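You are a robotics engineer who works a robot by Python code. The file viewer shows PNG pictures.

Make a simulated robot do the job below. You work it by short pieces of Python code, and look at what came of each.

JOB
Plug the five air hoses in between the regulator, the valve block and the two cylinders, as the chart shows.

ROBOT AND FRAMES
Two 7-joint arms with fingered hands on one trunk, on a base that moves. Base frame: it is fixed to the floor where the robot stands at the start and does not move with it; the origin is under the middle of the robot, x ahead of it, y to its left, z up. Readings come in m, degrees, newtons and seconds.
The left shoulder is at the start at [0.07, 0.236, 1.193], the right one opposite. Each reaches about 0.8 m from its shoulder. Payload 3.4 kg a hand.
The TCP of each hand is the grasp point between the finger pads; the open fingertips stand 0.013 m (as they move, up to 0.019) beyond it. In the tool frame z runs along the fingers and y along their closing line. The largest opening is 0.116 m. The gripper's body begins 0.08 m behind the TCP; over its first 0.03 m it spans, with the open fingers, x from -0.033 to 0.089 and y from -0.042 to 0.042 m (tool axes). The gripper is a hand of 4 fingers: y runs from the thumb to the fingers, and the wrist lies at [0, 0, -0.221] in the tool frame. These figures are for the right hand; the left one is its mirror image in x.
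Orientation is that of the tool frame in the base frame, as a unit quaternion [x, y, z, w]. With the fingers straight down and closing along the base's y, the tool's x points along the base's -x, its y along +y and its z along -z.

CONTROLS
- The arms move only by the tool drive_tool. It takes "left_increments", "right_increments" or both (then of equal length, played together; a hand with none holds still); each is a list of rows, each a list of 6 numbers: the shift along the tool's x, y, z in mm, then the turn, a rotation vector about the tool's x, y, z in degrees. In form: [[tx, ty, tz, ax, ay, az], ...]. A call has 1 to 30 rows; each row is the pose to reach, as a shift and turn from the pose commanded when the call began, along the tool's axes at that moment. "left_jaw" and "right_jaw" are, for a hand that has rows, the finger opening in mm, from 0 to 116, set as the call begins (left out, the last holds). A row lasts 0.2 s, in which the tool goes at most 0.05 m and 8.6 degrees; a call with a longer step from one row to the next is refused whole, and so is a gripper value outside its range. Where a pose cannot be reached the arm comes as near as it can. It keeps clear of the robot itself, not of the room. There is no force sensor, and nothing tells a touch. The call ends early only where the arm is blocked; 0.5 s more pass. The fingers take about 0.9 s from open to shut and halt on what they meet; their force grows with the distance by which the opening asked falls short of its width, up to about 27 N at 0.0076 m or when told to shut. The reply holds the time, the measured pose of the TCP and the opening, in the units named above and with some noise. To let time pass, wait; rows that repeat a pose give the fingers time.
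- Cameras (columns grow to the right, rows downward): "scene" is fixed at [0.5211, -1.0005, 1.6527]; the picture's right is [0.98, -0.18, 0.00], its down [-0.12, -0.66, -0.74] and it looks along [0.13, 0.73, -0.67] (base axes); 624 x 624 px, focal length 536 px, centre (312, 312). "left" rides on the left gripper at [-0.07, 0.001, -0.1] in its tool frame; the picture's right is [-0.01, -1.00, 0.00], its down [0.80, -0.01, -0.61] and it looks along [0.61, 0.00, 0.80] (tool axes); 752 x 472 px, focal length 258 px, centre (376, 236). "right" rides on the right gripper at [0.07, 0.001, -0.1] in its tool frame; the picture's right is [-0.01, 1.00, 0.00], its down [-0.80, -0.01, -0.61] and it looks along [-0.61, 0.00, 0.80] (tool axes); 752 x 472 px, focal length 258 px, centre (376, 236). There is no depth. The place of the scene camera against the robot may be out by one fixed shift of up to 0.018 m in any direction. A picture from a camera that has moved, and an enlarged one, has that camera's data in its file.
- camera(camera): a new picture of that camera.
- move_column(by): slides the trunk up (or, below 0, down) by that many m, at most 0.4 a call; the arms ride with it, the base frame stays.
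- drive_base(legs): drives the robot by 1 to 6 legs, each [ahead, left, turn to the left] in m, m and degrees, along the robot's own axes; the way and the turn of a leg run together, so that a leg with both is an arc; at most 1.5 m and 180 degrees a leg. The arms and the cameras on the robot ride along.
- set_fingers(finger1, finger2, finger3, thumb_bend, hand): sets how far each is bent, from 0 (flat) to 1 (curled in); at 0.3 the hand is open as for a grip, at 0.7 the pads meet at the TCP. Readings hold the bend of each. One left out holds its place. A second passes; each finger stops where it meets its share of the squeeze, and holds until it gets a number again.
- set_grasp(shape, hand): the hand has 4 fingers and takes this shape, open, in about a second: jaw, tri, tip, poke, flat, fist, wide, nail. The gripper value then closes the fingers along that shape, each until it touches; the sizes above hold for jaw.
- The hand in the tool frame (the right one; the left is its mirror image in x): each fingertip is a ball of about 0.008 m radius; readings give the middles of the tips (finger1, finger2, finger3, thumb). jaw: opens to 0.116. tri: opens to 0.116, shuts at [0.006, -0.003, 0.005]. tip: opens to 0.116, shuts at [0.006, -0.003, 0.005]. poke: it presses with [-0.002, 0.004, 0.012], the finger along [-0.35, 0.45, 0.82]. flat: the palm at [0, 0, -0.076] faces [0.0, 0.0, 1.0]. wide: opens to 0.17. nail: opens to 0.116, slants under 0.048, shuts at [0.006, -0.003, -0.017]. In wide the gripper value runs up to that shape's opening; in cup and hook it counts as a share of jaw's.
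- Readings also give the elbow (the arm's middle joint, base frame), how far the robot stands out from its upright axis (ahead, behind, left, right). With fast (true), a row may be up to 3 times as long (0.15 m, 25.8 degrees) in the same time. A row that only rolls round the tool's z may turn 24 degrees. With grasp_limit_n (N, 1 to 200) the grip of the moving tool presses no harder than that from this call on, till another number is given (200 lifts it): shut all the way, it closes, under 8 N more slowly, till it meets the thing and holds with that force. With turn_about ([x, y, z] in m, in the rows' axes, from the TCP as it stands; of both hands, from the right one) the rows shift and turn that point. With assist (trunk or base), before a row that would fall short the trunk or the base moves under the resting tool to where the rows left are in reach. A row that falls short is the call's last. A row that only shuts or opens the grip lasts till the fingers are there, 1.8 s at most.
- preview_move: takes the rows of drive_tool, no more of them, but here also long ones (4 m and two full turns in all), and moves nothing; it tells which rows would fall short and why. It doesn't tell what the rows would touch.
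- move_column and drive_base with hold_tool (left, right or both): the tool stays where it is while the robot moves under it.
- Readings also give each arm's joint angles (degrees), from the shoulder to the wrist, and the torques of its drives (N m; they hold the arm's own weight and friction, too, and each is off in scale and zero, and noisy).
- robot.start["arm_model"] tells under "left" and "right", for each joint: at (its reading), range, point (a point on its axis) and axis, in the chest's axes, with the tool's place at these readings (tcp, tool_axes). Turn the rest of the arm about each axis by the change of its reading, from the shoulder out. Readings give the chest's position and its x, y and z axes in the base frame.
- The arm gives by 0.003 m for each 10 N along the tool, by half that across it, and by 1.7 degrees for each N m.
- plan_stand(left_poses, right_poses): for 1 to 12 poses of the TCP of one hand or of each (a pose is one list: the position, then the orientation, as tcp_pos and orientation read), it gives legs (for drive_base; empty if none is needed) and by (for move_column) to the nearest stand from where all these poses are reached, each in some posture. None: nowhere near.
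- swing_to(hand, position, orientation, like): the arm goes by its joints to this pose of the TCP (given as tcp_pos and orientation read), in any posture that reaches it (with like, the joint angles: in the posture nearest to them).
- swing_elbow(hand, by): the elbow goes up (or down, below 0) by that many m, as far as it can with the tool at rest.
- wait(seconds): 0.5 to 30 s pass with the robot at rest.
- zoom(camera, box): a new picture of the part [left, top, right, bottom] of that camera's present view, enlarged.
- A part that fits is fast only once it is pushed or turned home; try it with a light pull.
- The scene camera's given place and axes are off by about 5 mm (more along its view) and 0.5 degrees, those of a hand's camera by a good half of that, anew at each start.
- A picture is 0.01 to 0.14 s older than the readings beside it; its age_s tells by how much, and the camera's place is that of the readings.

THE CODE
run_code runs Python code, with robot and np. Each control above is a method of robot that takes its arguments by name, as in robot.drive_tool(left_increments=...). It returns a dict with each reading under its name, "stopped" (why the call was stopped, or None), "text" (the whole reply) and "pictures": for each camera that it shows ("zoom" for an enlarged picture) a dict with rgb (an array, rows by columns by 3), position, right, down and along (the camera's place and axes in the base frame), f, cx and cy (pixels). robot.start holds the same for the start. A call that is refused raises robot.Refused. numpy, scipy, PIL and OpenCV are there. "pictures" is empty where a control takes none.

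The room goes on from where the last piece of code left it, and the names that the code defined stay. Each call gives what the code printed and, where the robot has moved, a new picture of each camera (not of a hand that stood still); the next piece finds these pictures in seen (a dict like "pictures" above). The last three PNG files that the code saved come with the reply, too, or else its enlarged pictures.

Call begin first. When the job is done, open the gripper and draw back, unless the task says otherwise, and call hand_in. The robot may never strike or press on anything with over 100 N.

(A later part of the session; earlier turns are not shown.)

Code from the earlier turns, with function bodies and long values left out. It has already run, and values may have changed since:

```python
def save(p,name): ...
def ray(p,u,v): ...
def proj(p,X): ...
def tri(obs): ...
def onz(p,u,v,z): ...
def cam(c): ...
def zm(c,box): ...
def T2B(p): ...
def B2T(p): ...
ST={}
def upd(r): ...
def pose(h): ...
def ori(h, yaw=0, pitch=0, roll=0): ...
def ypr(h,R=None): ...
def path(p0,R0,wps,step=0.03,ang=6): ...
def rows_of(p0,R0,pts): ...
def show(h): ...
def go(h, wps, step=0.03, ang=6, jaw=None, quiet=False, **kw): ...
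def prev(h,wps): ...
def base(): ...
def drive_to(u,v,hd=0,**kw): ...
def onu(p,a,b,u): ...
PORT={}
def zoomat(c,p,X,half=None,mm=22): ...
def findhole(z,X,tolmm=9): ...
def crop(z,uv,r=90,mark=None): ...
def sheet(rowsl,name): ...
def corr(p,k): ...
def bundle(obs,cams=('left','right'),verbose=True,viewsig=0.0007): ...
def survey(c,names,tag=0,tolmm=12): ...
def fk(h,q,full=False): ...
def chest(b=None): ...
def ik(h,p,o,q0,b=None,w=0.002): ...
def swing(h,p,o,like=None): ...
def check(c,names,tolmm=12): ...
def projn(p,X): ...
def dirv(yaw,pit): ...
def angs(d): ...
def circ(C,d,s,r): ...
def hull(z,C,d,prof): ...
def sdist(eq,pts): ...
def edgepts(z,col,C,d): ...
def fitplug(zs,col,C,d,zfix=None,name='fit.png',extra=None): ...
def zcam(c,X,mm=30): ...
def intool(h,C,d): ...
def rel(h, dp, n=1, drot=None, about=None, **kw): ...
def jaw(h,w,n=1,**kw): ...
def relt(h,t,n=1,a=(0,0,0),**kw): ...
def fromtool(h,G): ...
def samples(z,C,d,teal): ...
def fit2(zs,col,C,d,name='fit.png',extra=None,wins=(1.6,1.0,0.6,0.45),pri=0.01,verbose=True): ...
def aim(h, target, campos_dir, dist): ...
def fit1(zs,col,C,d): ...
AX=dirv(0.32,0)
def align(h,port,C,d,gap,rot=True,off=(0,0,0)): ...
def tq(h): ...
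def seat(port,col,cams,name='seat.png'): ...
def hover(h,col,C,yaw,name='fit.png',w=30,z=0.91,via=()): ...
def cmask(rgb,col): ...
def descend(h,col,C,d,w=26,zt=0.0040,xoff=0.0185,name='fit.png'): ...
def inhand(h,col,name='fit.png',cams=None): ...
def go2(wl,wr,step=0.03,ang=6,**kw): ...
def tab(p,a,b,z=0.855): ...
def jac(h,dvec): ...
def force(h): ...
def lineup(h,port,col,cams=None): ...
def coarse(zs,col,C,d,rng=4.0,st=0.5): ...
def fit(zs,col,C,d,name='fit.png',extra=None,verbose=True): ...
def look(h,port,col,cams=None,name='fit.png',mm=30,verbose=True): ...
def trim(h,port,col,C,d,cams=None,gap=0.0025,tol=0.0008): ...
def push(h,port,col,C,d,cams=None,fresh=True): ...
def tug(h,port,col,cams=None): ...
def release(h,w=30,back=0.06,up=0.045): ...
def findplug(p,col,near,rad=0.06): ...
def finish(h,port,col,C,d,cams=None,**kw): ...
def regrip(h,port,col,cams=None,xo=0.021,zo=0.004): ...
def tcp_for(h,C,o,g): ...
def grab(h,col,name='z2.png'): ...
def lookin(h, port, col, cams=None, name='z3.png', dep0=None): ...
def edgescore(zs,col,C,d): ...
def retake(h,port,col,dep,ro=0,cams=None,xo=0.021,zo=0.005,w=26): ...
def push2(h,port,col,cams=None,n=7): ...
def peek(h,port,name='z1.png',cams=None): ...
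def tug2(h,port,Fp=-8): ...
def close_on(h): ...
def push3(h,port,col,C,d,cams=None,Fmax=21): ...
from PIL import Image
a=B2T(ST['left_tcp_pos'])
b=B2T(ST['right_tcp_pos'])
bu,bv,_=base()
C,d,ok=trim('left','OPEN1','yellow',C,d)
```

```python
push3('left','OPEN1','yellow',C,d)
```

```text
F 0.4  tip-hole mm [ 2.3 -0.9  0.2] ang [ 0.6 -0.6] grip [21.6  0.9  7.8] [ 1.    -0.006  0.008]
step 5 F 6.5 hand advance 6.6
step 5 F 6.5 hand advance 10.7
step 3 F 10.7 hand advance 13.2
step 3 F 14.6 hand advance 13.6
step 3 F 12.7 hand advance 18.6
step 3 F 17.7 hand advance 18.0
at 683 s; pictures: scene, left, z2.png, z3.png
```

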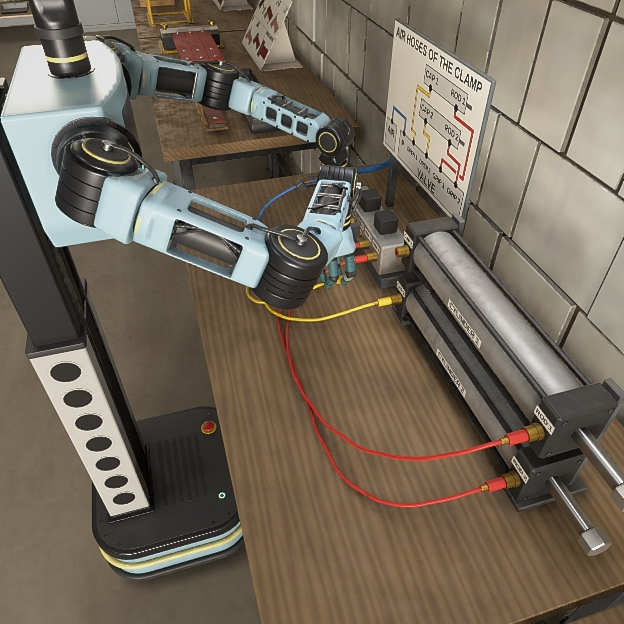

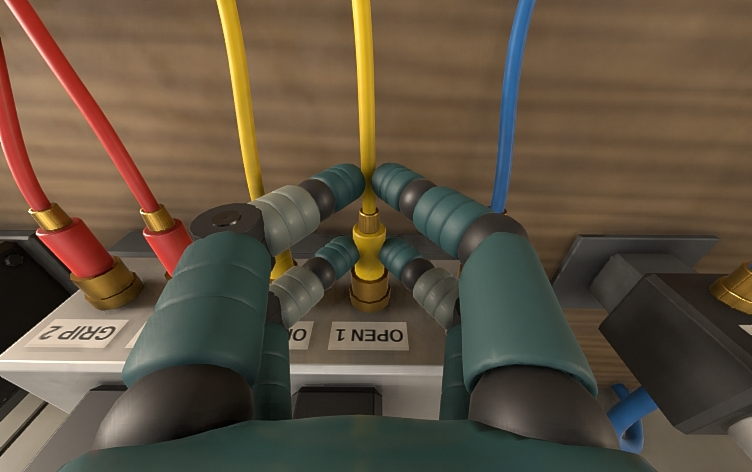

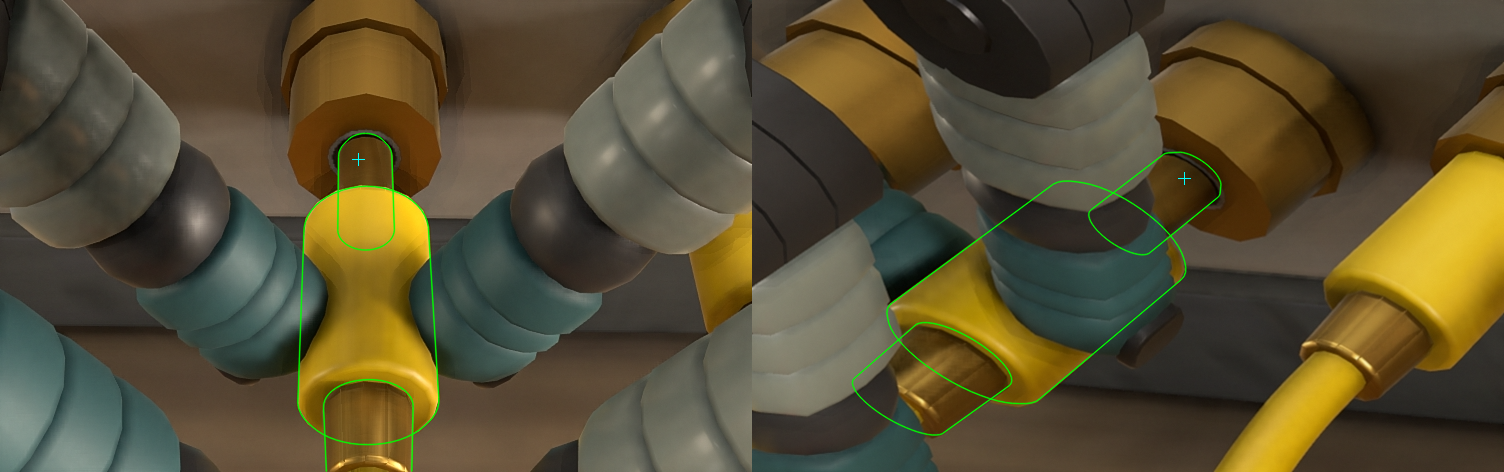

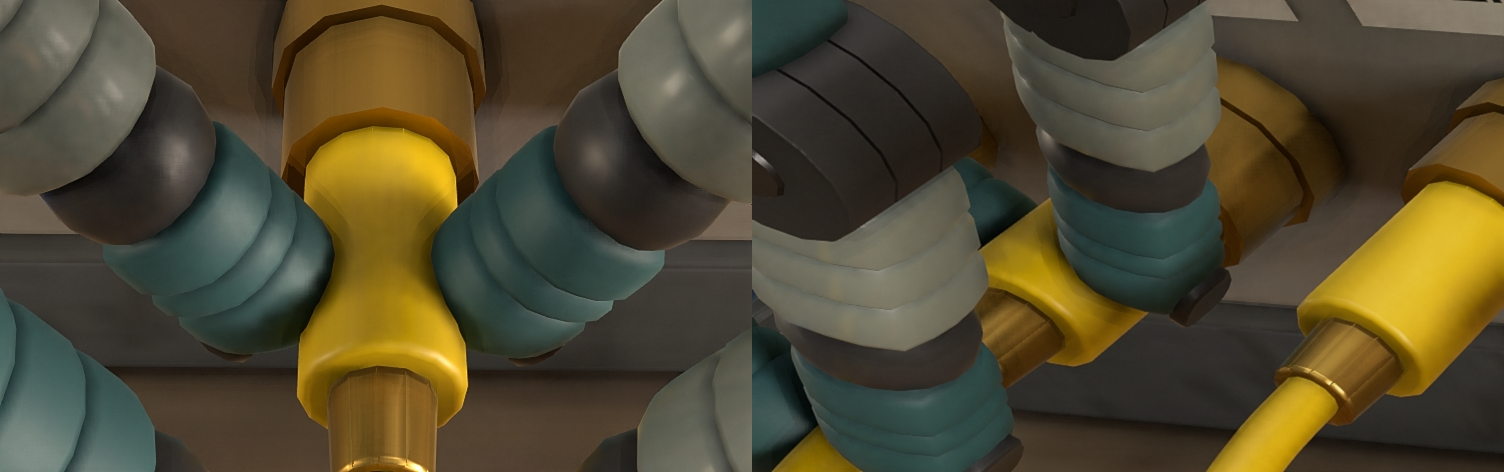

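```python
tug2('left','OPEN1')
```

```text
pull F -9.9
F -5.8
at 686 s; pictures: scene, z2.png
```

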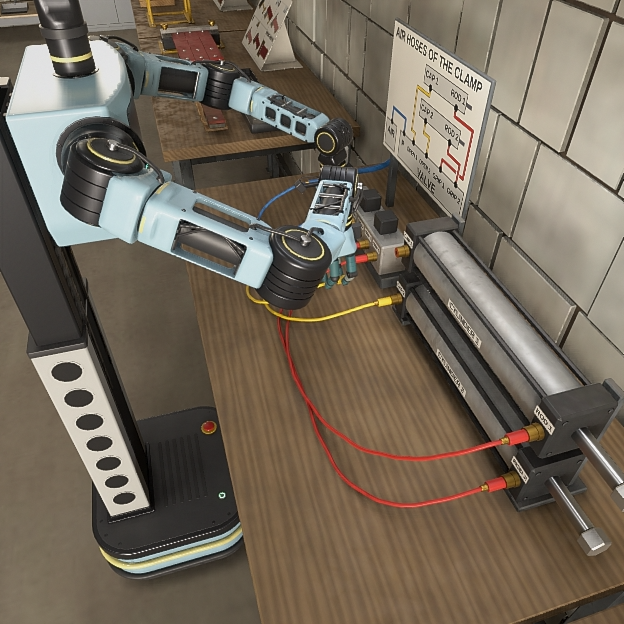

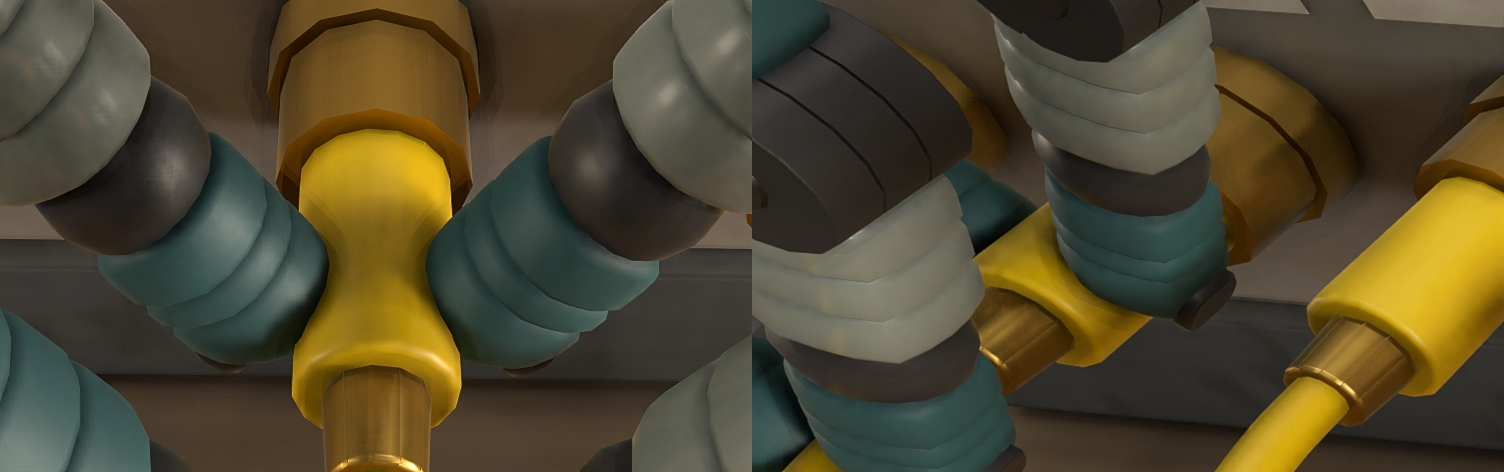

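```python
rel('left',AX*0.002,1)
release('left',w=26); seat('OPEN1','yellow',['left','right'])
go('right',[((0.71,-0.26,1.0),(4,0,0)),((0.73,-0.284,1.038),(0,0,0))],step=0.012)
go('left',[((0.68,-0.02,1.08),(-20,10,0)),((0.68,-0.085,1.08),(-65,30,0))],step=0.02,ang=6,jaw=116)
inhand('right','yellow',None)
```

```text
w 0.028 tips [[-18.8, 20.8, 4.2], [19.5, 22.4, 4.6], [19.1, -20.0, 3.8], [-18.9, -22.2, 4.1]] [0.61, 0.61, 0.61, 0.6]
left uvz [0.715  0.0116 1.0204] ypr [ 0.2 -0.  -0.2] w 0.0268 q [75.1, 40.3, -82.2, 102.8, 78.5, -90.4, -28.5] elb [0.537 0.266 1.245]
plug C [0.8011 0.0068 0.9176] yaw/pitch [0.4 0.2] [(149, 0.04), (200, 0.06)]
OPEN1 tip-hole [15.2 -0.9  1.8]
right uvz [ 0.7306 -0.2871  1.0372] ypr [0.2 0.3 0.4] w 0.0048 q [72.0, 42.2, -75.0, 101.1, 77.4, -94.5, -33.3] elb [ 0.538 -0.525  1.239]
left uvz [ 0.6796 -0.087   1.0781] ypr [-65.3  30.1   0.1] w 0.1161 q [74.3, 48.4, -79.4, 123.3, 76.0, -65.0, -81.1] elb [0.517 0.295 1.25 ]
plug C [ 0.7497 -0.2866  1.0314] yaw/pitch [-0.1 -2.2] [(128, 0.06)]
  grip [-19.2   0.2   5.7] [-0.999 -0.006  0.042] tips [[19.5, 8.7, 5.3], [-18.7, 10.6, 4.4], [-18.9, -13.6, 4.0], [19.2, -11.0, 5.0]]
at 697 s; pictures: scene, right, left, seat.png
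```

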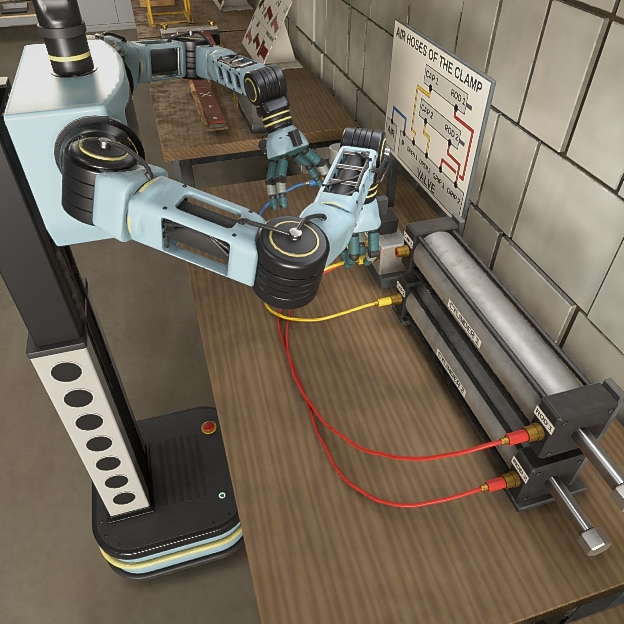

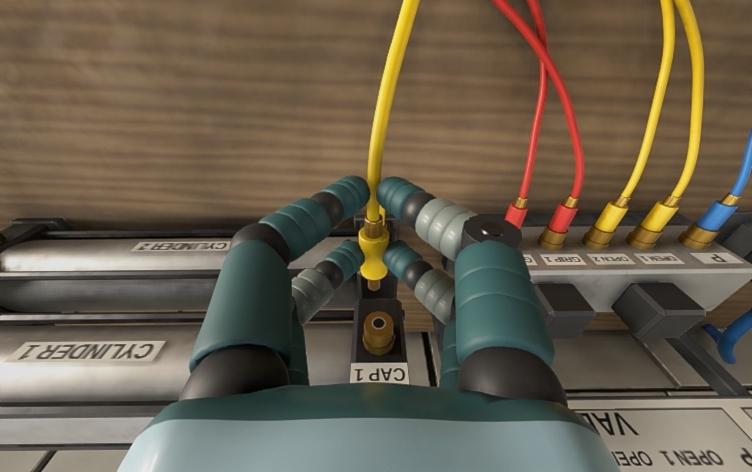

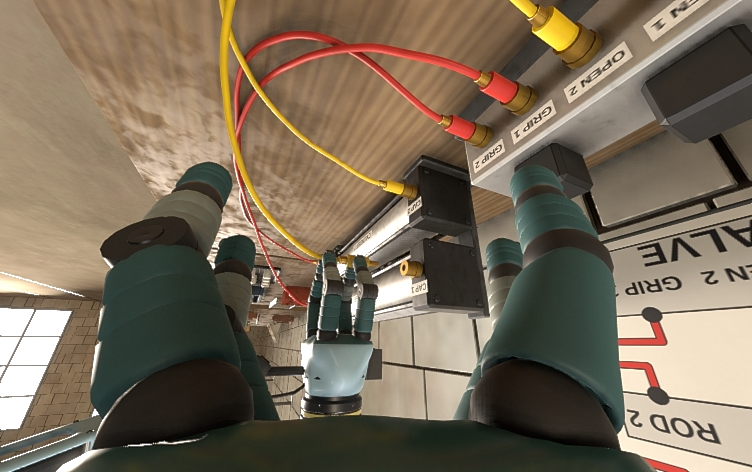

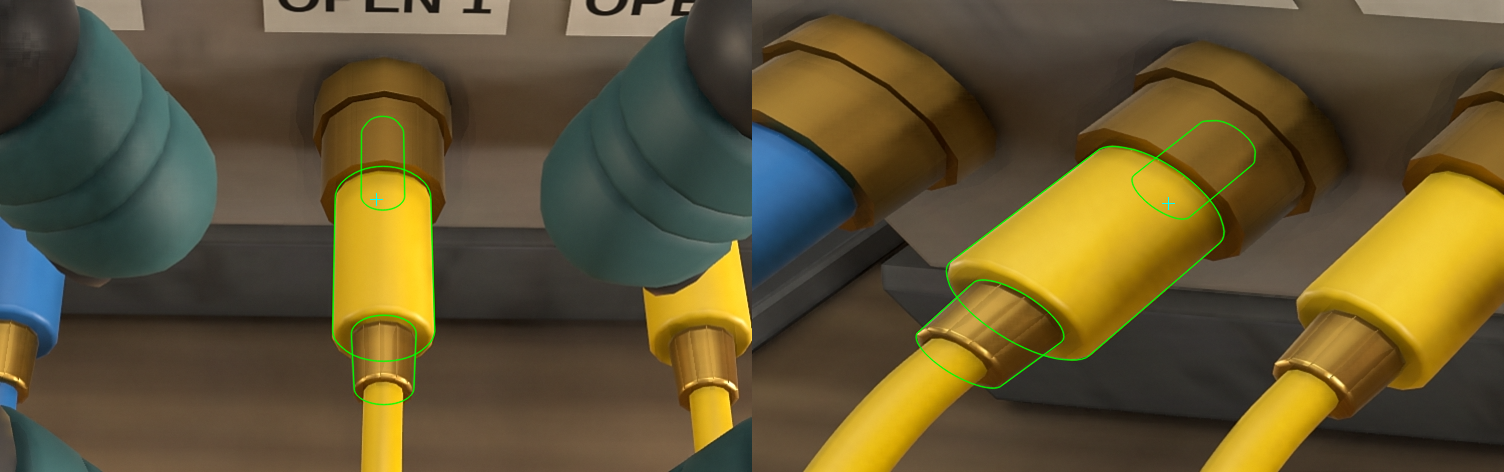

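```python
C,d=lineup('right','CAP1','yellow')
C,d,ok=trim('right','CAP1','yellow',C,d);print(ok)
```

```text
right shift [ 0.  -0.2 -0. ]   left shift [1.7 1.2 0.4]plug C [ 0.7512 -0.2868  1.0295] yaw/pitch [-0.1 -1.3] [(129, 0.12), (164, 0.03)]
  tip-hole mm [-36.8  -3.1  -0.9] ang [-0.1 -1.3] grip [-20.7   0.    7.6] [-1.    -0.006  0.027]
  tip-hole mm [-25.    0.1   0.7] ang [0.4 0. ] grip [-20.6  -0.9   9.4] [-1.    -0.006  0.024]
   right shift [-0.8  1.3 -0.9]   left shift [ 1.5  1.2 -0.2]plug C [ 0.777  -0.2845  1.0307] yaw/pitch [0.5 0.2] [(117, 0.09), (154, 0.08)]
  tip-hole mm [-11.   -0.5   1.2] ang [0.5 0.2] grip [-20.7  -0.8   8.3] [-1.    -0.002  0.021]
   right shift [0.4 0.4 0.6]   left shift [ 1.5  1.2 -0.2]plug C [ 0.7772 -0.2839  1.0291] yaw/pitch [0.5 0.3] [(109, 0.14), (149, 0.08)]
  tip-hole mm [-10.8   0.2  -0.4] ang [0.5 0.3] grip [-21.    0.5   8.3] [-1.    -0.003  0.02 ]
   left shift [ 1.6  1.3 -0.2]plug C [ 0.7839 -0.2845  1.0292] yaw/pitch [0.4 0.1] [(70, 0.21), (150, 0.11)]
  tip-hole mm [-4.  -0.5 -0.4] ang [0.4 0.1] grip [-21.4  -1.1   9.6] [-1.    -0.005  0.024]
right uvz [ 0.7623 -0.2837  1.0383] ypr [0.7 1.4 0.5] w 0.0048 q [73.4, 38.3, -75.4, 93.2, 76.2, -93.3, -37.8] elb [ 0.548 -0.51   1.243]
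True
at 700 s; pictures: scene, right, z1.png, z2.png, z3.png
```

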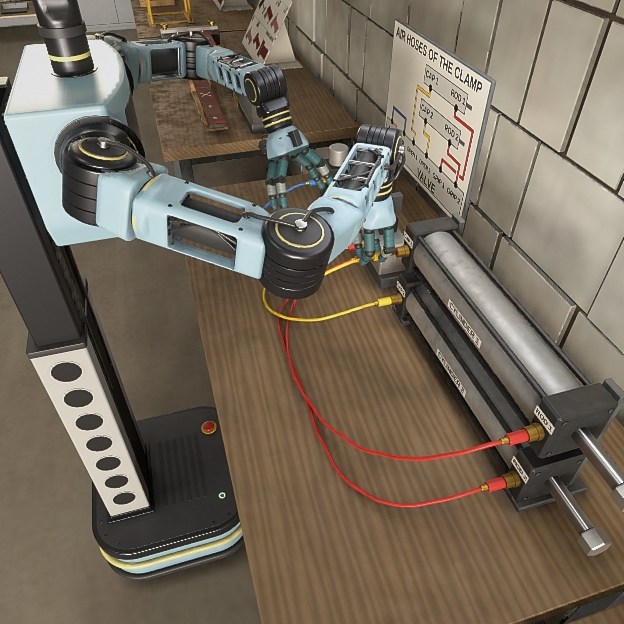

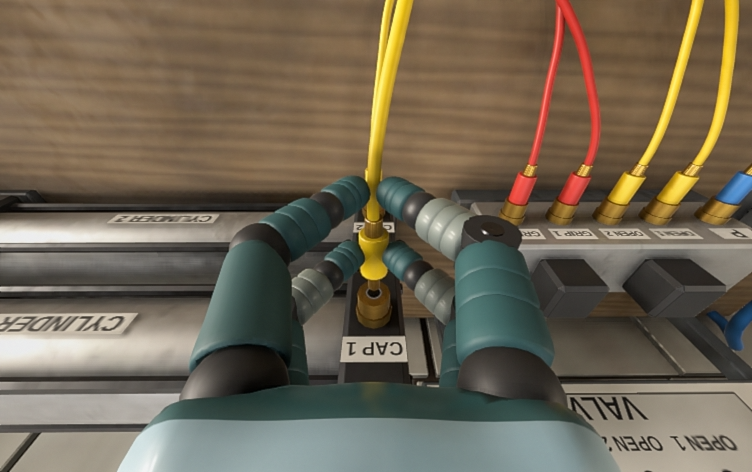

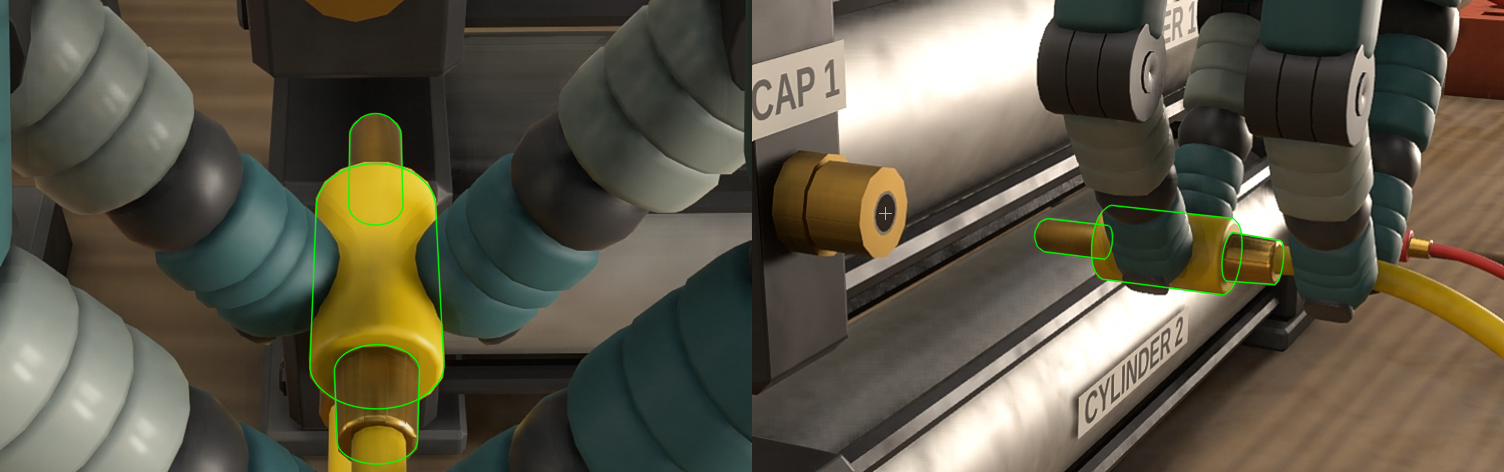

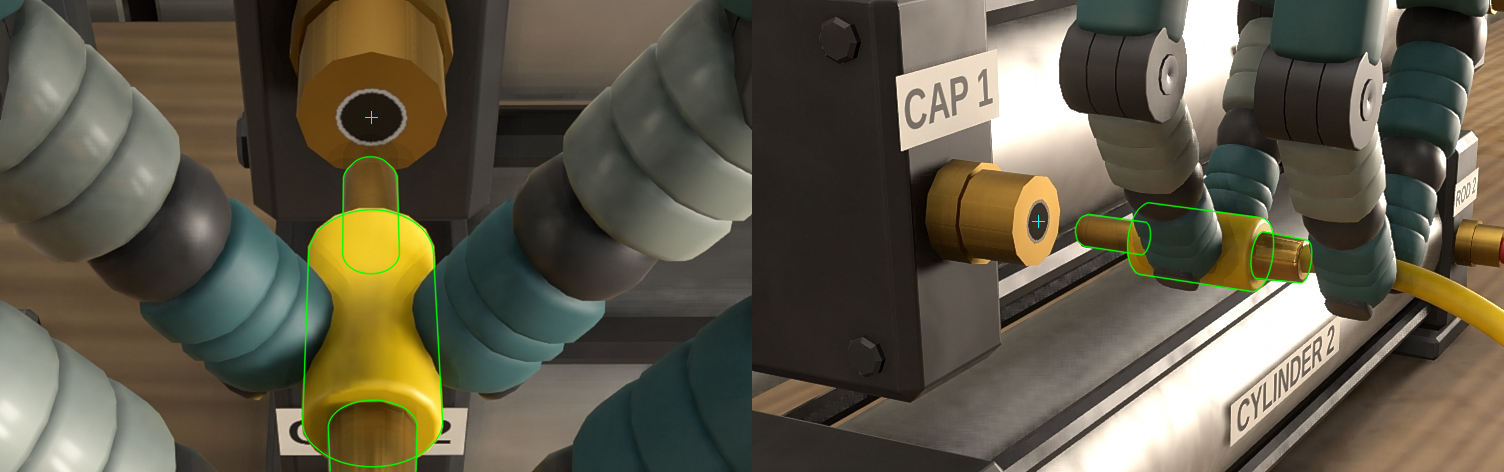

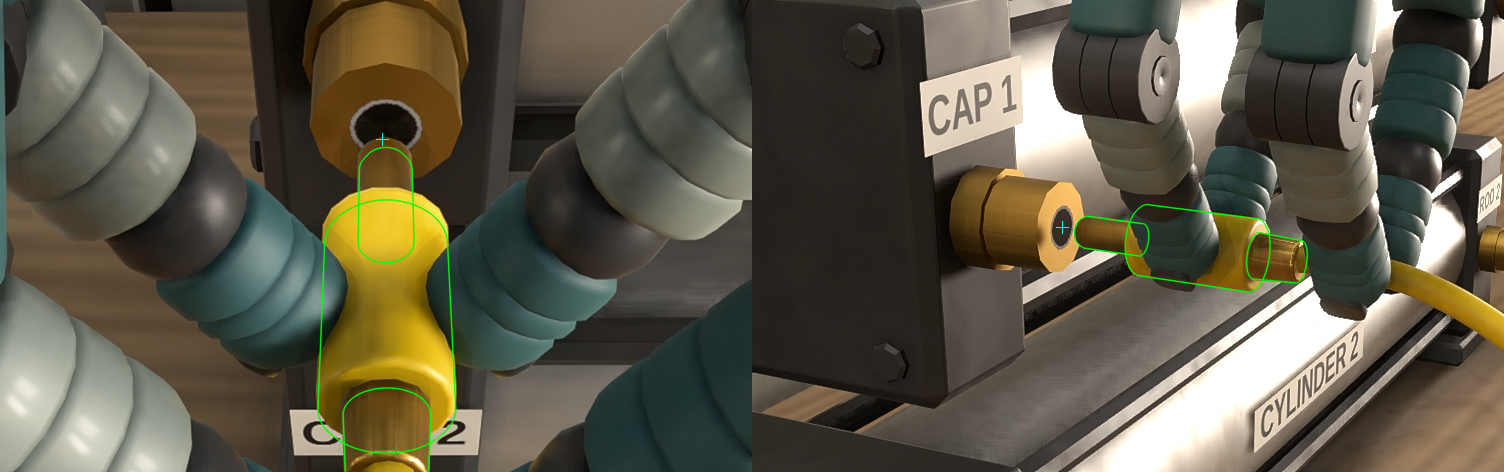

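```python
push3('right','CAP1','yellow',C,d)
```

```text
F 0.3  tip-hole mm [ 2.4  0.3 -0.5] ang [0.4 0.4] grip [-21.2  -1.7   8.4] [-1.    -0.005  0.017]
step 5 F 4.9 hand advance 6.3
step 5 F 5.6 hand advance 12.0
step 3 F 11.3 hand advance 12.6
step 3 F 14.6 hand advance 13.2
step 3 F 11.8 hand advance 17.9
step 3 F 17.7 hand advance 18.4
at 705 s; pictures: scene, right, left, z2.png, z3.png
```

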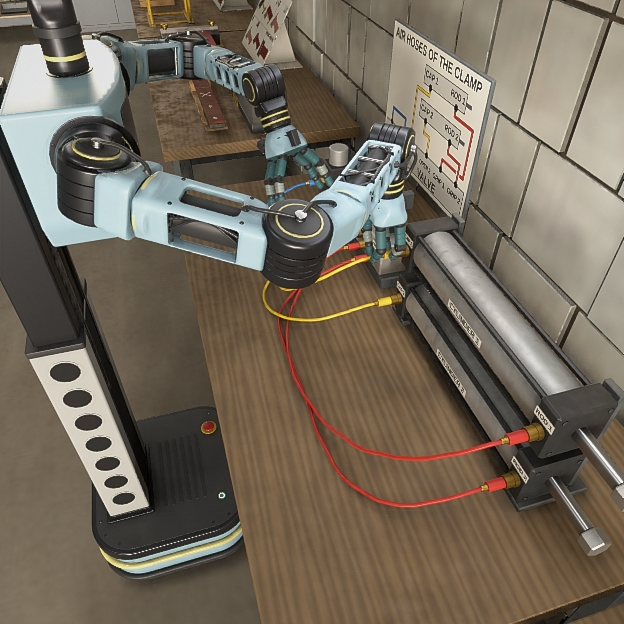

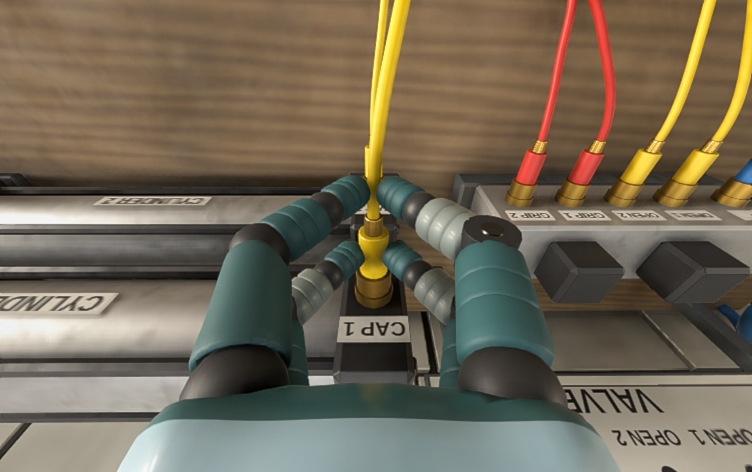

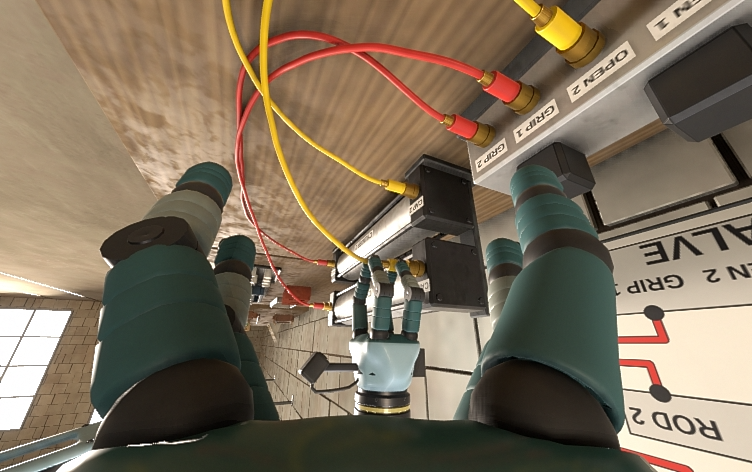

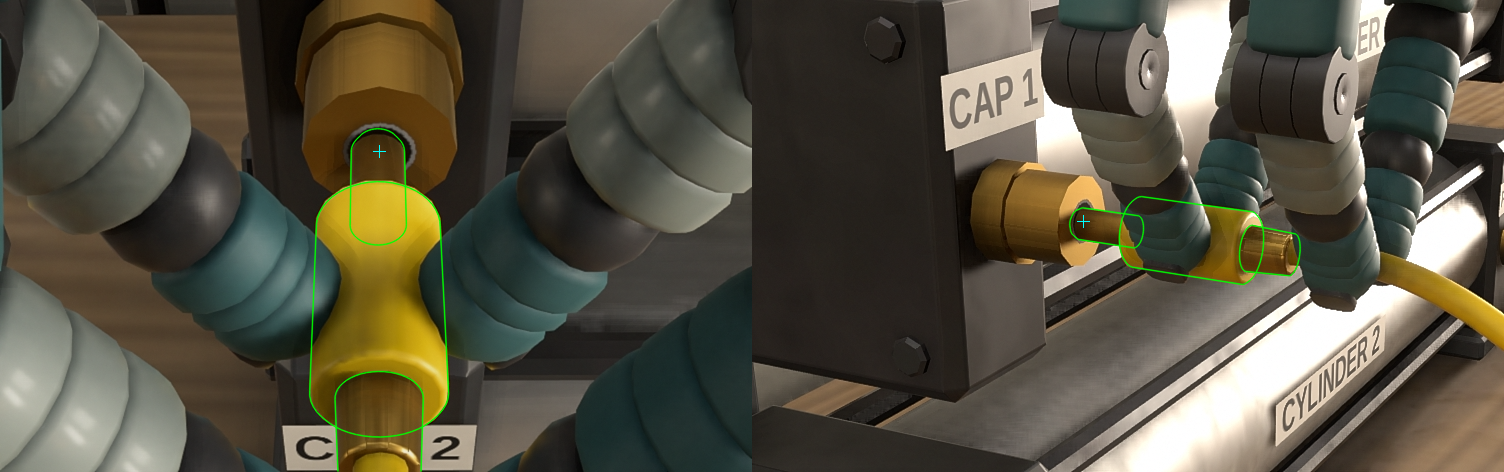

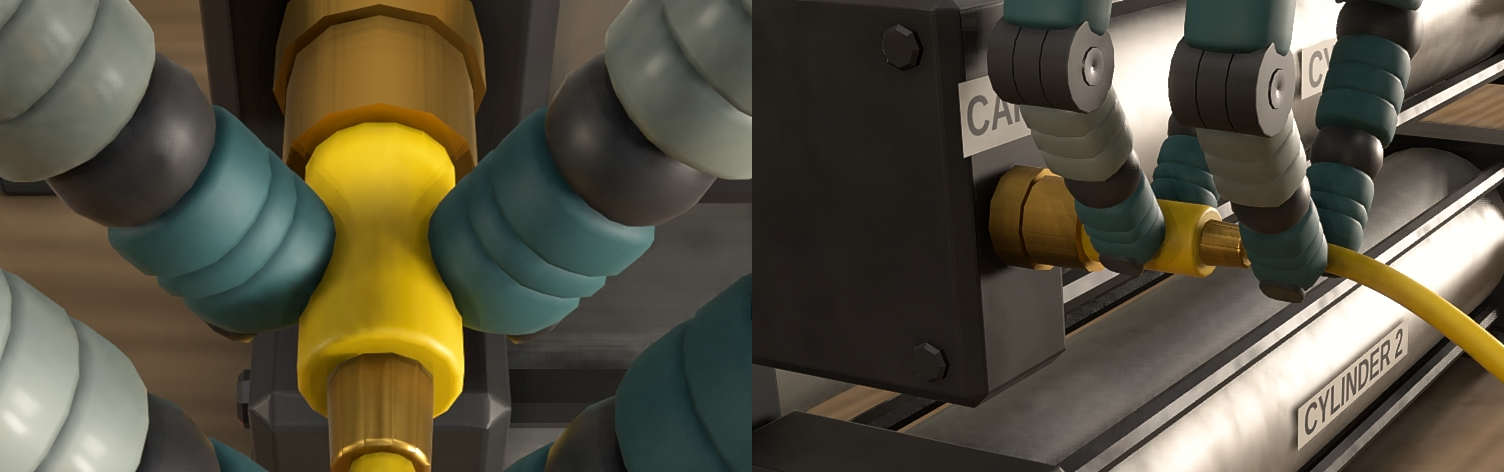

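```python
tug2('right','CAP1')
rel('right',AX*0.002,1)
release('right',w=30); seat('CAP1','yellow',['right','left'])
```

```text
pull F -10.0
F -6.6
w 0.0316 tips [[18.8, 24.1, 4.2], [-19.6, 22.6, 4.7], [-19.4, -22.7, 3.9], [19.0, -23.9, 4.7]] [0.59, 0.6, 0.6, 0.59]
right uvz [ 0.7162 -0.2839  1.129 ] ypr [0.6 1.6 0.5] w 0.0315 q [79.7, 42.7, -69.1, 105.7, 84.9, -104.0, -29.6] elb [ 0.542 -0.53   1.274]
plug C [ 0.8025 -0.2835  1.0305] yaw/pitch [0.3 0.6] [(169, 0.06), (156, 0.11)]
CAP1 tip-hole [14.5  0.5  1.1]
at 713 s; pictures: scene, right, left, z2.png, seat.png
```

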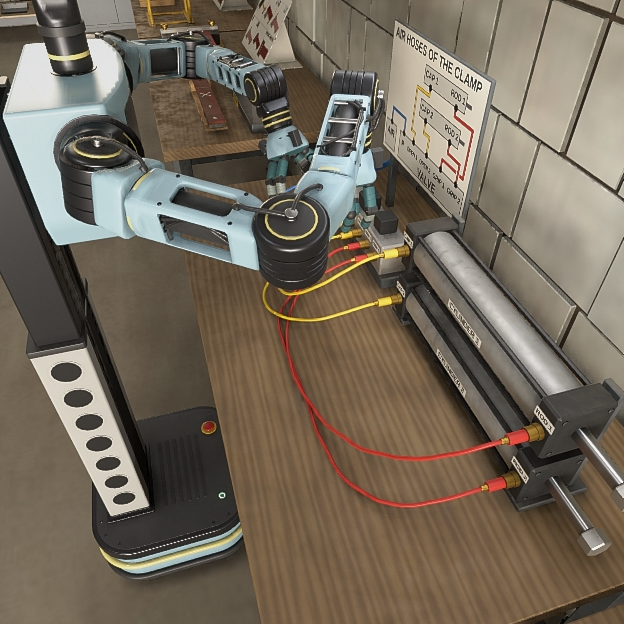

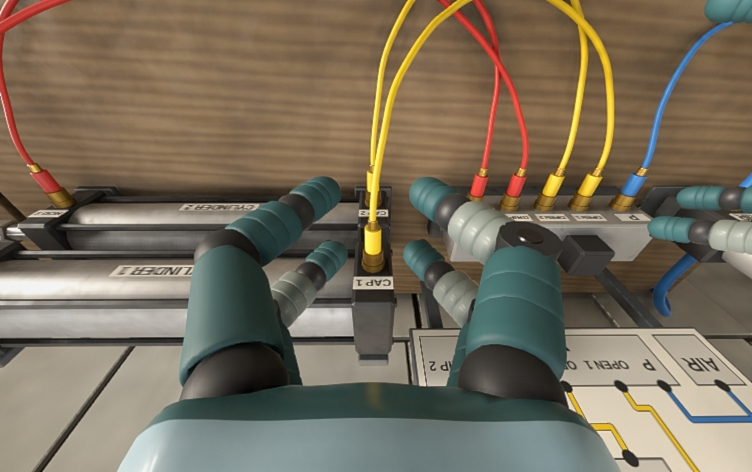

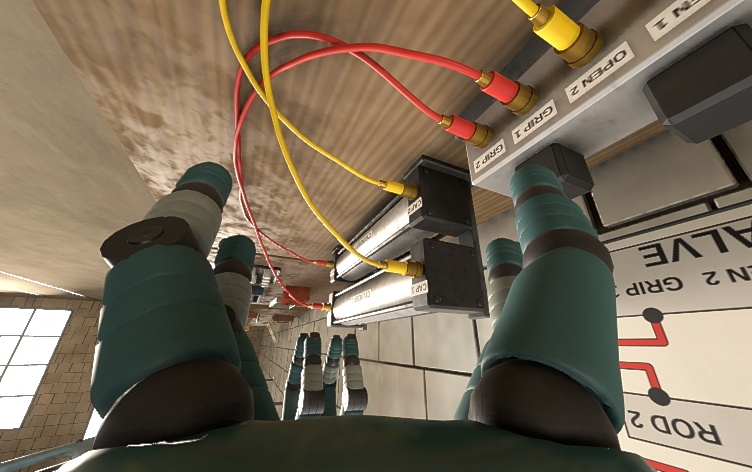

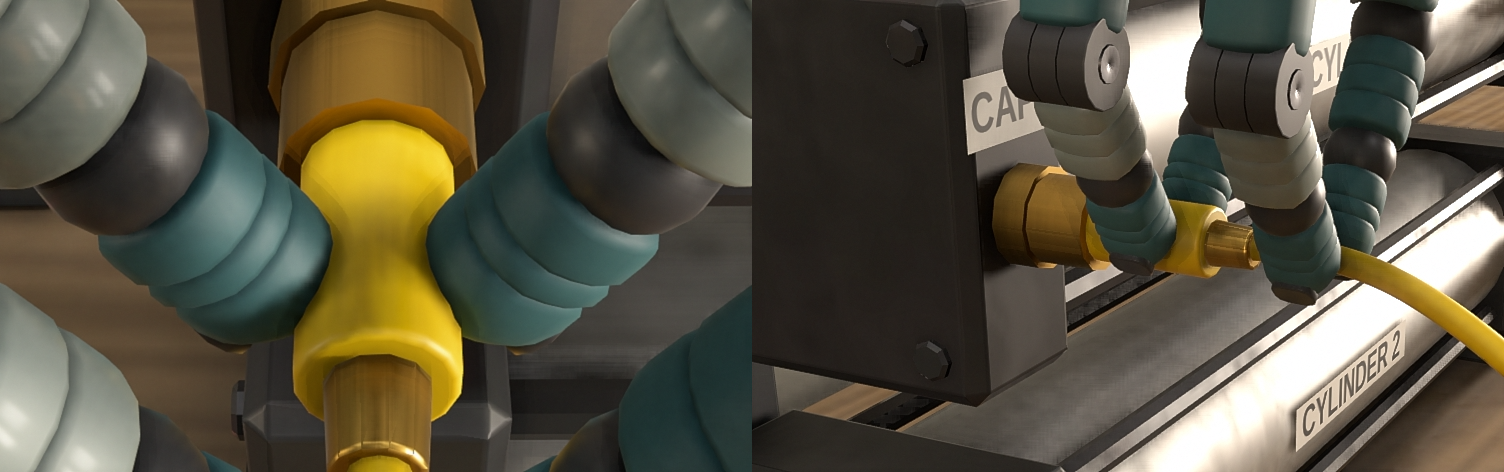

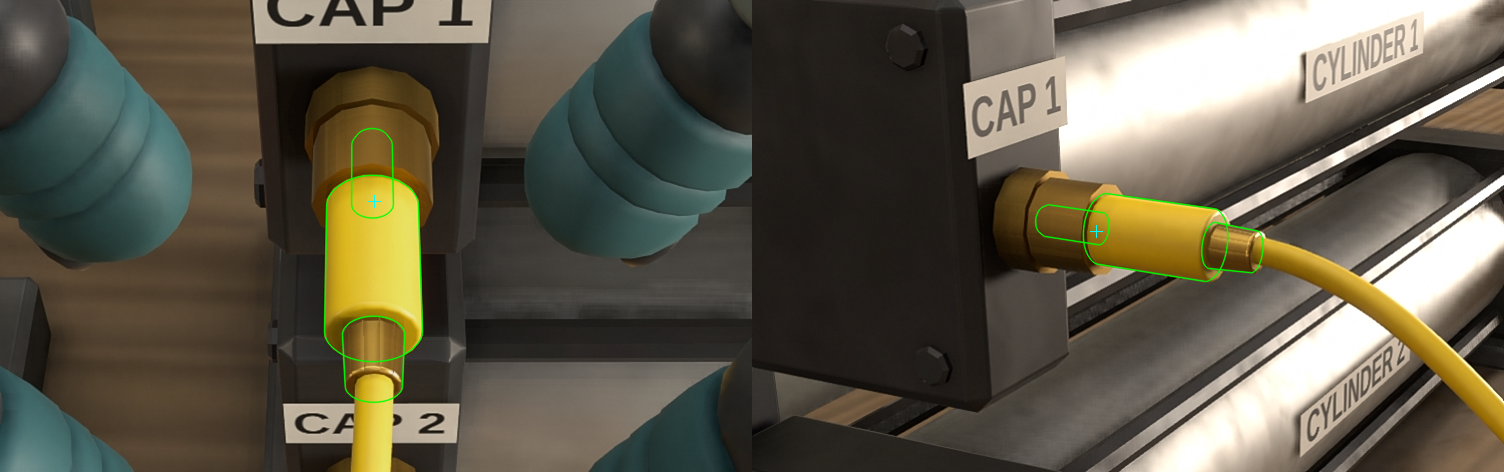

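```python
go('left',[((0.68,0.0,1.09),(-20,10,0)),((0.72,0.12,1.03),(0,0,0))],step=0.02,ang=6,jaw=116)
go('right',[((0.70,-0.19,1.10),(0,0,0)),((0.70,-0.15,1.03),(0,0,0))],step=0.02,ang=6,jaw=100)
def tile(items,name):
    ims=[]
    for c,p in items:
        z=zcam(c,PORT[p]-AX*0.006,mm=30)
        im=np.ascontiguousarray(z['rgb'][::-1,::-1][:,126:626])
        import cv2
        cv2.putText(im,p,(10,460),cv2.FONT_HERSHEY_SIMPLEX,1,(255,255,255),2)
        ims.append(im)
    Image.fromarray(np.hstack(ims)).save(name)
tile([('left','AIR'),('left','P'),('left','OPEN1')],'z1.png')
tile([('right','OPEN2'),('right','GRIP1'),('right','GRIP2')],'z2.png')
z=robot.zoom(camera='scene',box=[350,10,540,240])['pictures']['zoom'];Image.fromarray(z['rgb']).save('z3.png')
```

```text
left uvz [0.7213 0.1204 1.0345] ypr [-0.1 -0.   0. ] w 0.1161 q [74.4, 56.5, -79.1, 104.3, 81.0, -89.9, -43.5] elb [0.489 0.322 1.261]
right uvz [ 0.6993 -0.1492  1.0323] ypr [-0.  -0.  -0.3] w 0.099 q [74.4, 20.3, -80.3, 94.9, 75.5, -95.5, -17.0] elb [ 0.58  -0.431  1.235]
at 720 s; pictures: scene, right, left, z1.png, z2.png, z3.png
```

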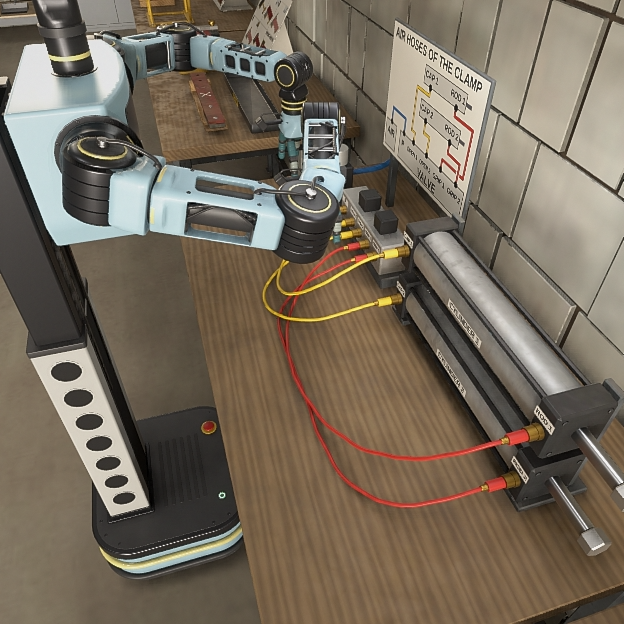

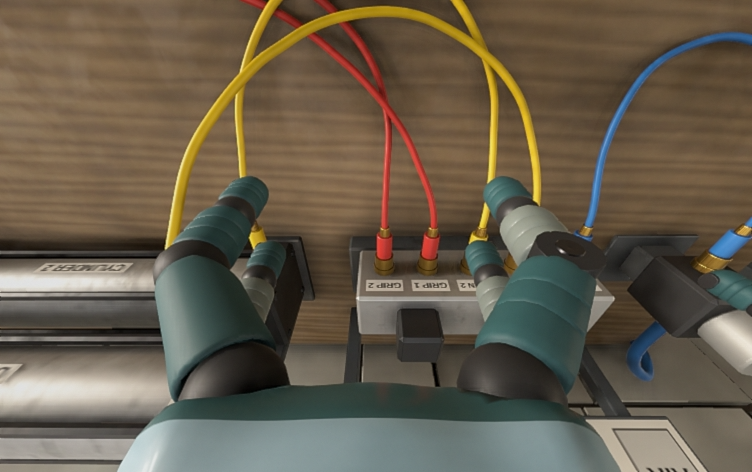

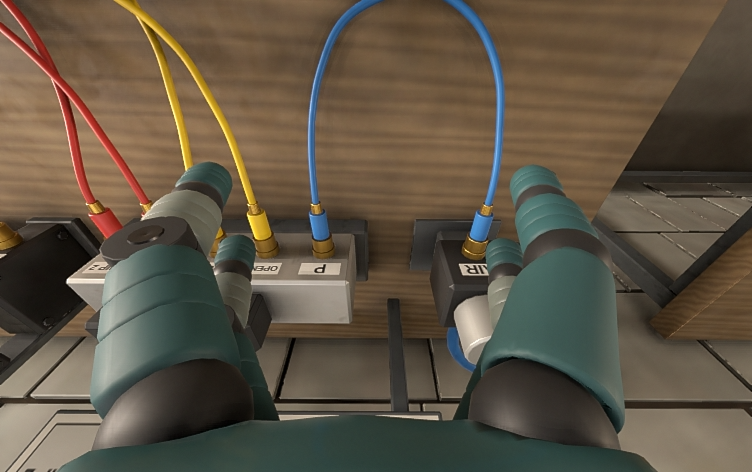

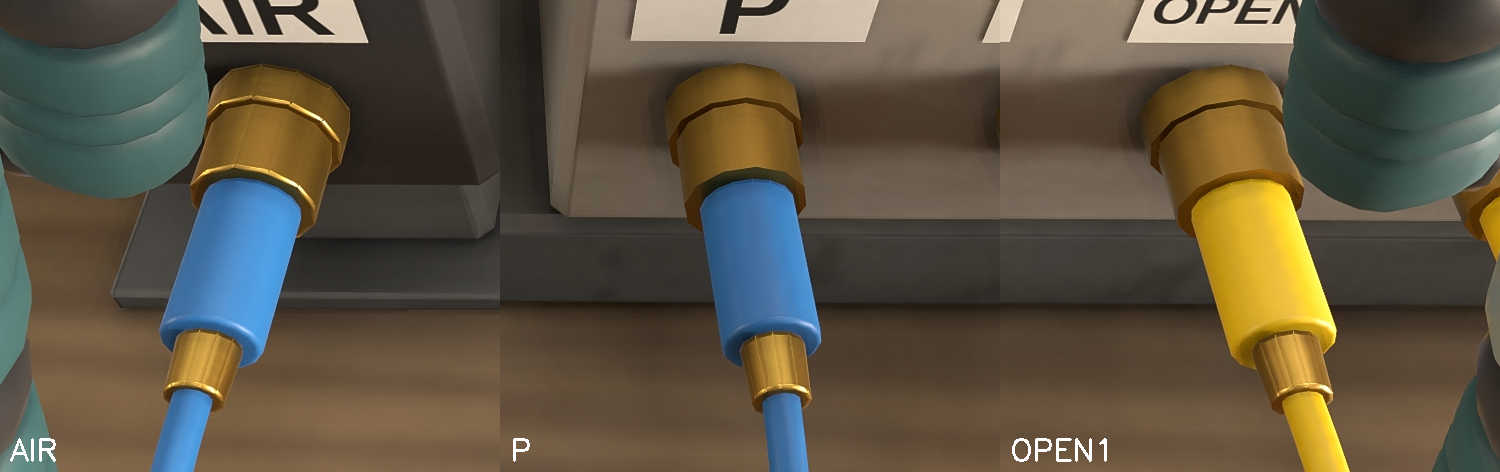

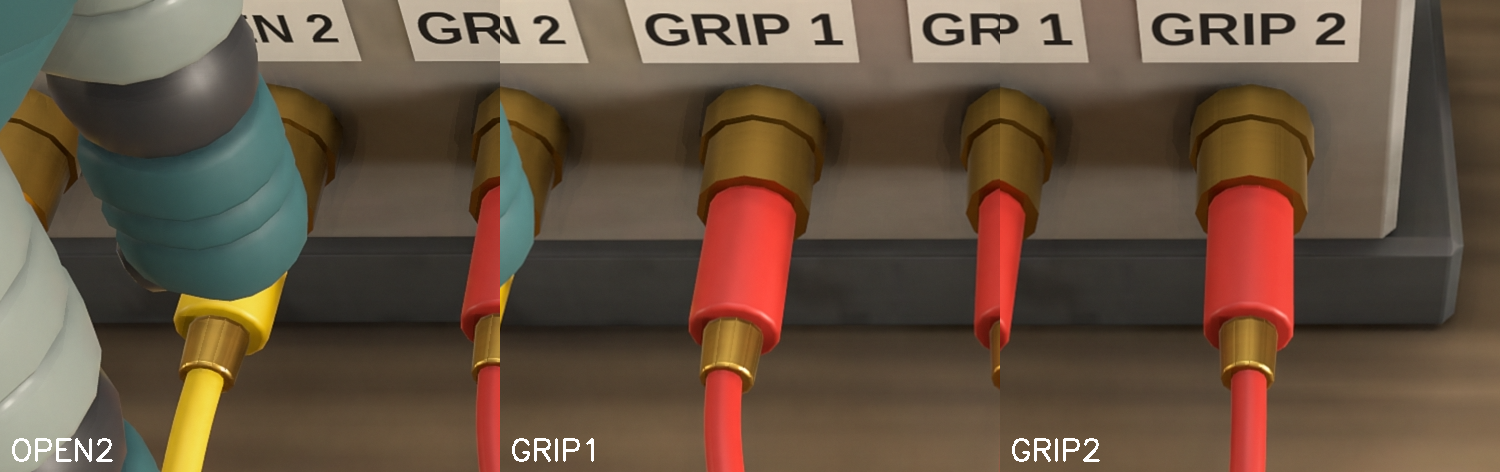

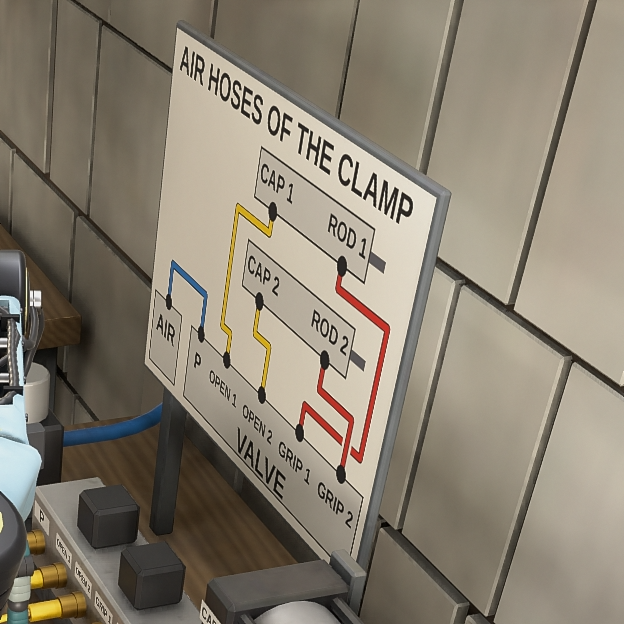

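```python
go2(((0.65,0.09,1.14),(0,0,0)),((0.65,-0.32,1.14),(0,0,0)),step=0.02,ang=5)
jaw('right',116,n=2)
drive_to(0.02,-0.20,base()[2]);print(base())
robot.wait(seconds=3)
def zs(box,name):
    z=robot.zoom(camera='scene',box=box)['pictures']['zoom'];Image.fromarray(z['rgb']).save(name)
zs([455,400,565,510],'z1.png');zs([320,205,430,315],'z2.png');zs([240,140,440,340],'z3.png')
```

```text
left uvz [0.6477 0.0902 1.1372] ypr [-0.1  0.   0.1] w 0.1161 q [84.3, 61.2, -72.5, 122.3, 94.2, -102.0, -29.4] elb [0.473 0.335 1.293]
right uvz [ 0.6498 -0.3216  1.1385] ypr [-0.   0.1 -0. ] w 0.099 q [77.9, 55.7, -65.3, 121.8, 91.7, -105.9, -24.8] elb [ 0.498 -0.574  1.276]
w 0.1156 tips [[19.5, 65.3, 3.9], [-18.9, 66.7, 5.1], [-19.1, -65.9, 4.0], [18.9, -65.7, 4.7]] [0.3, 0.29, 0.3, 0.28]
base [ 0.028 -0.202  0.4  ]
[ 0.0277 -0.2023  0.4   ]
at 729 s; pictures: scene, right, left, z1.png, z2.png, z3.png
```

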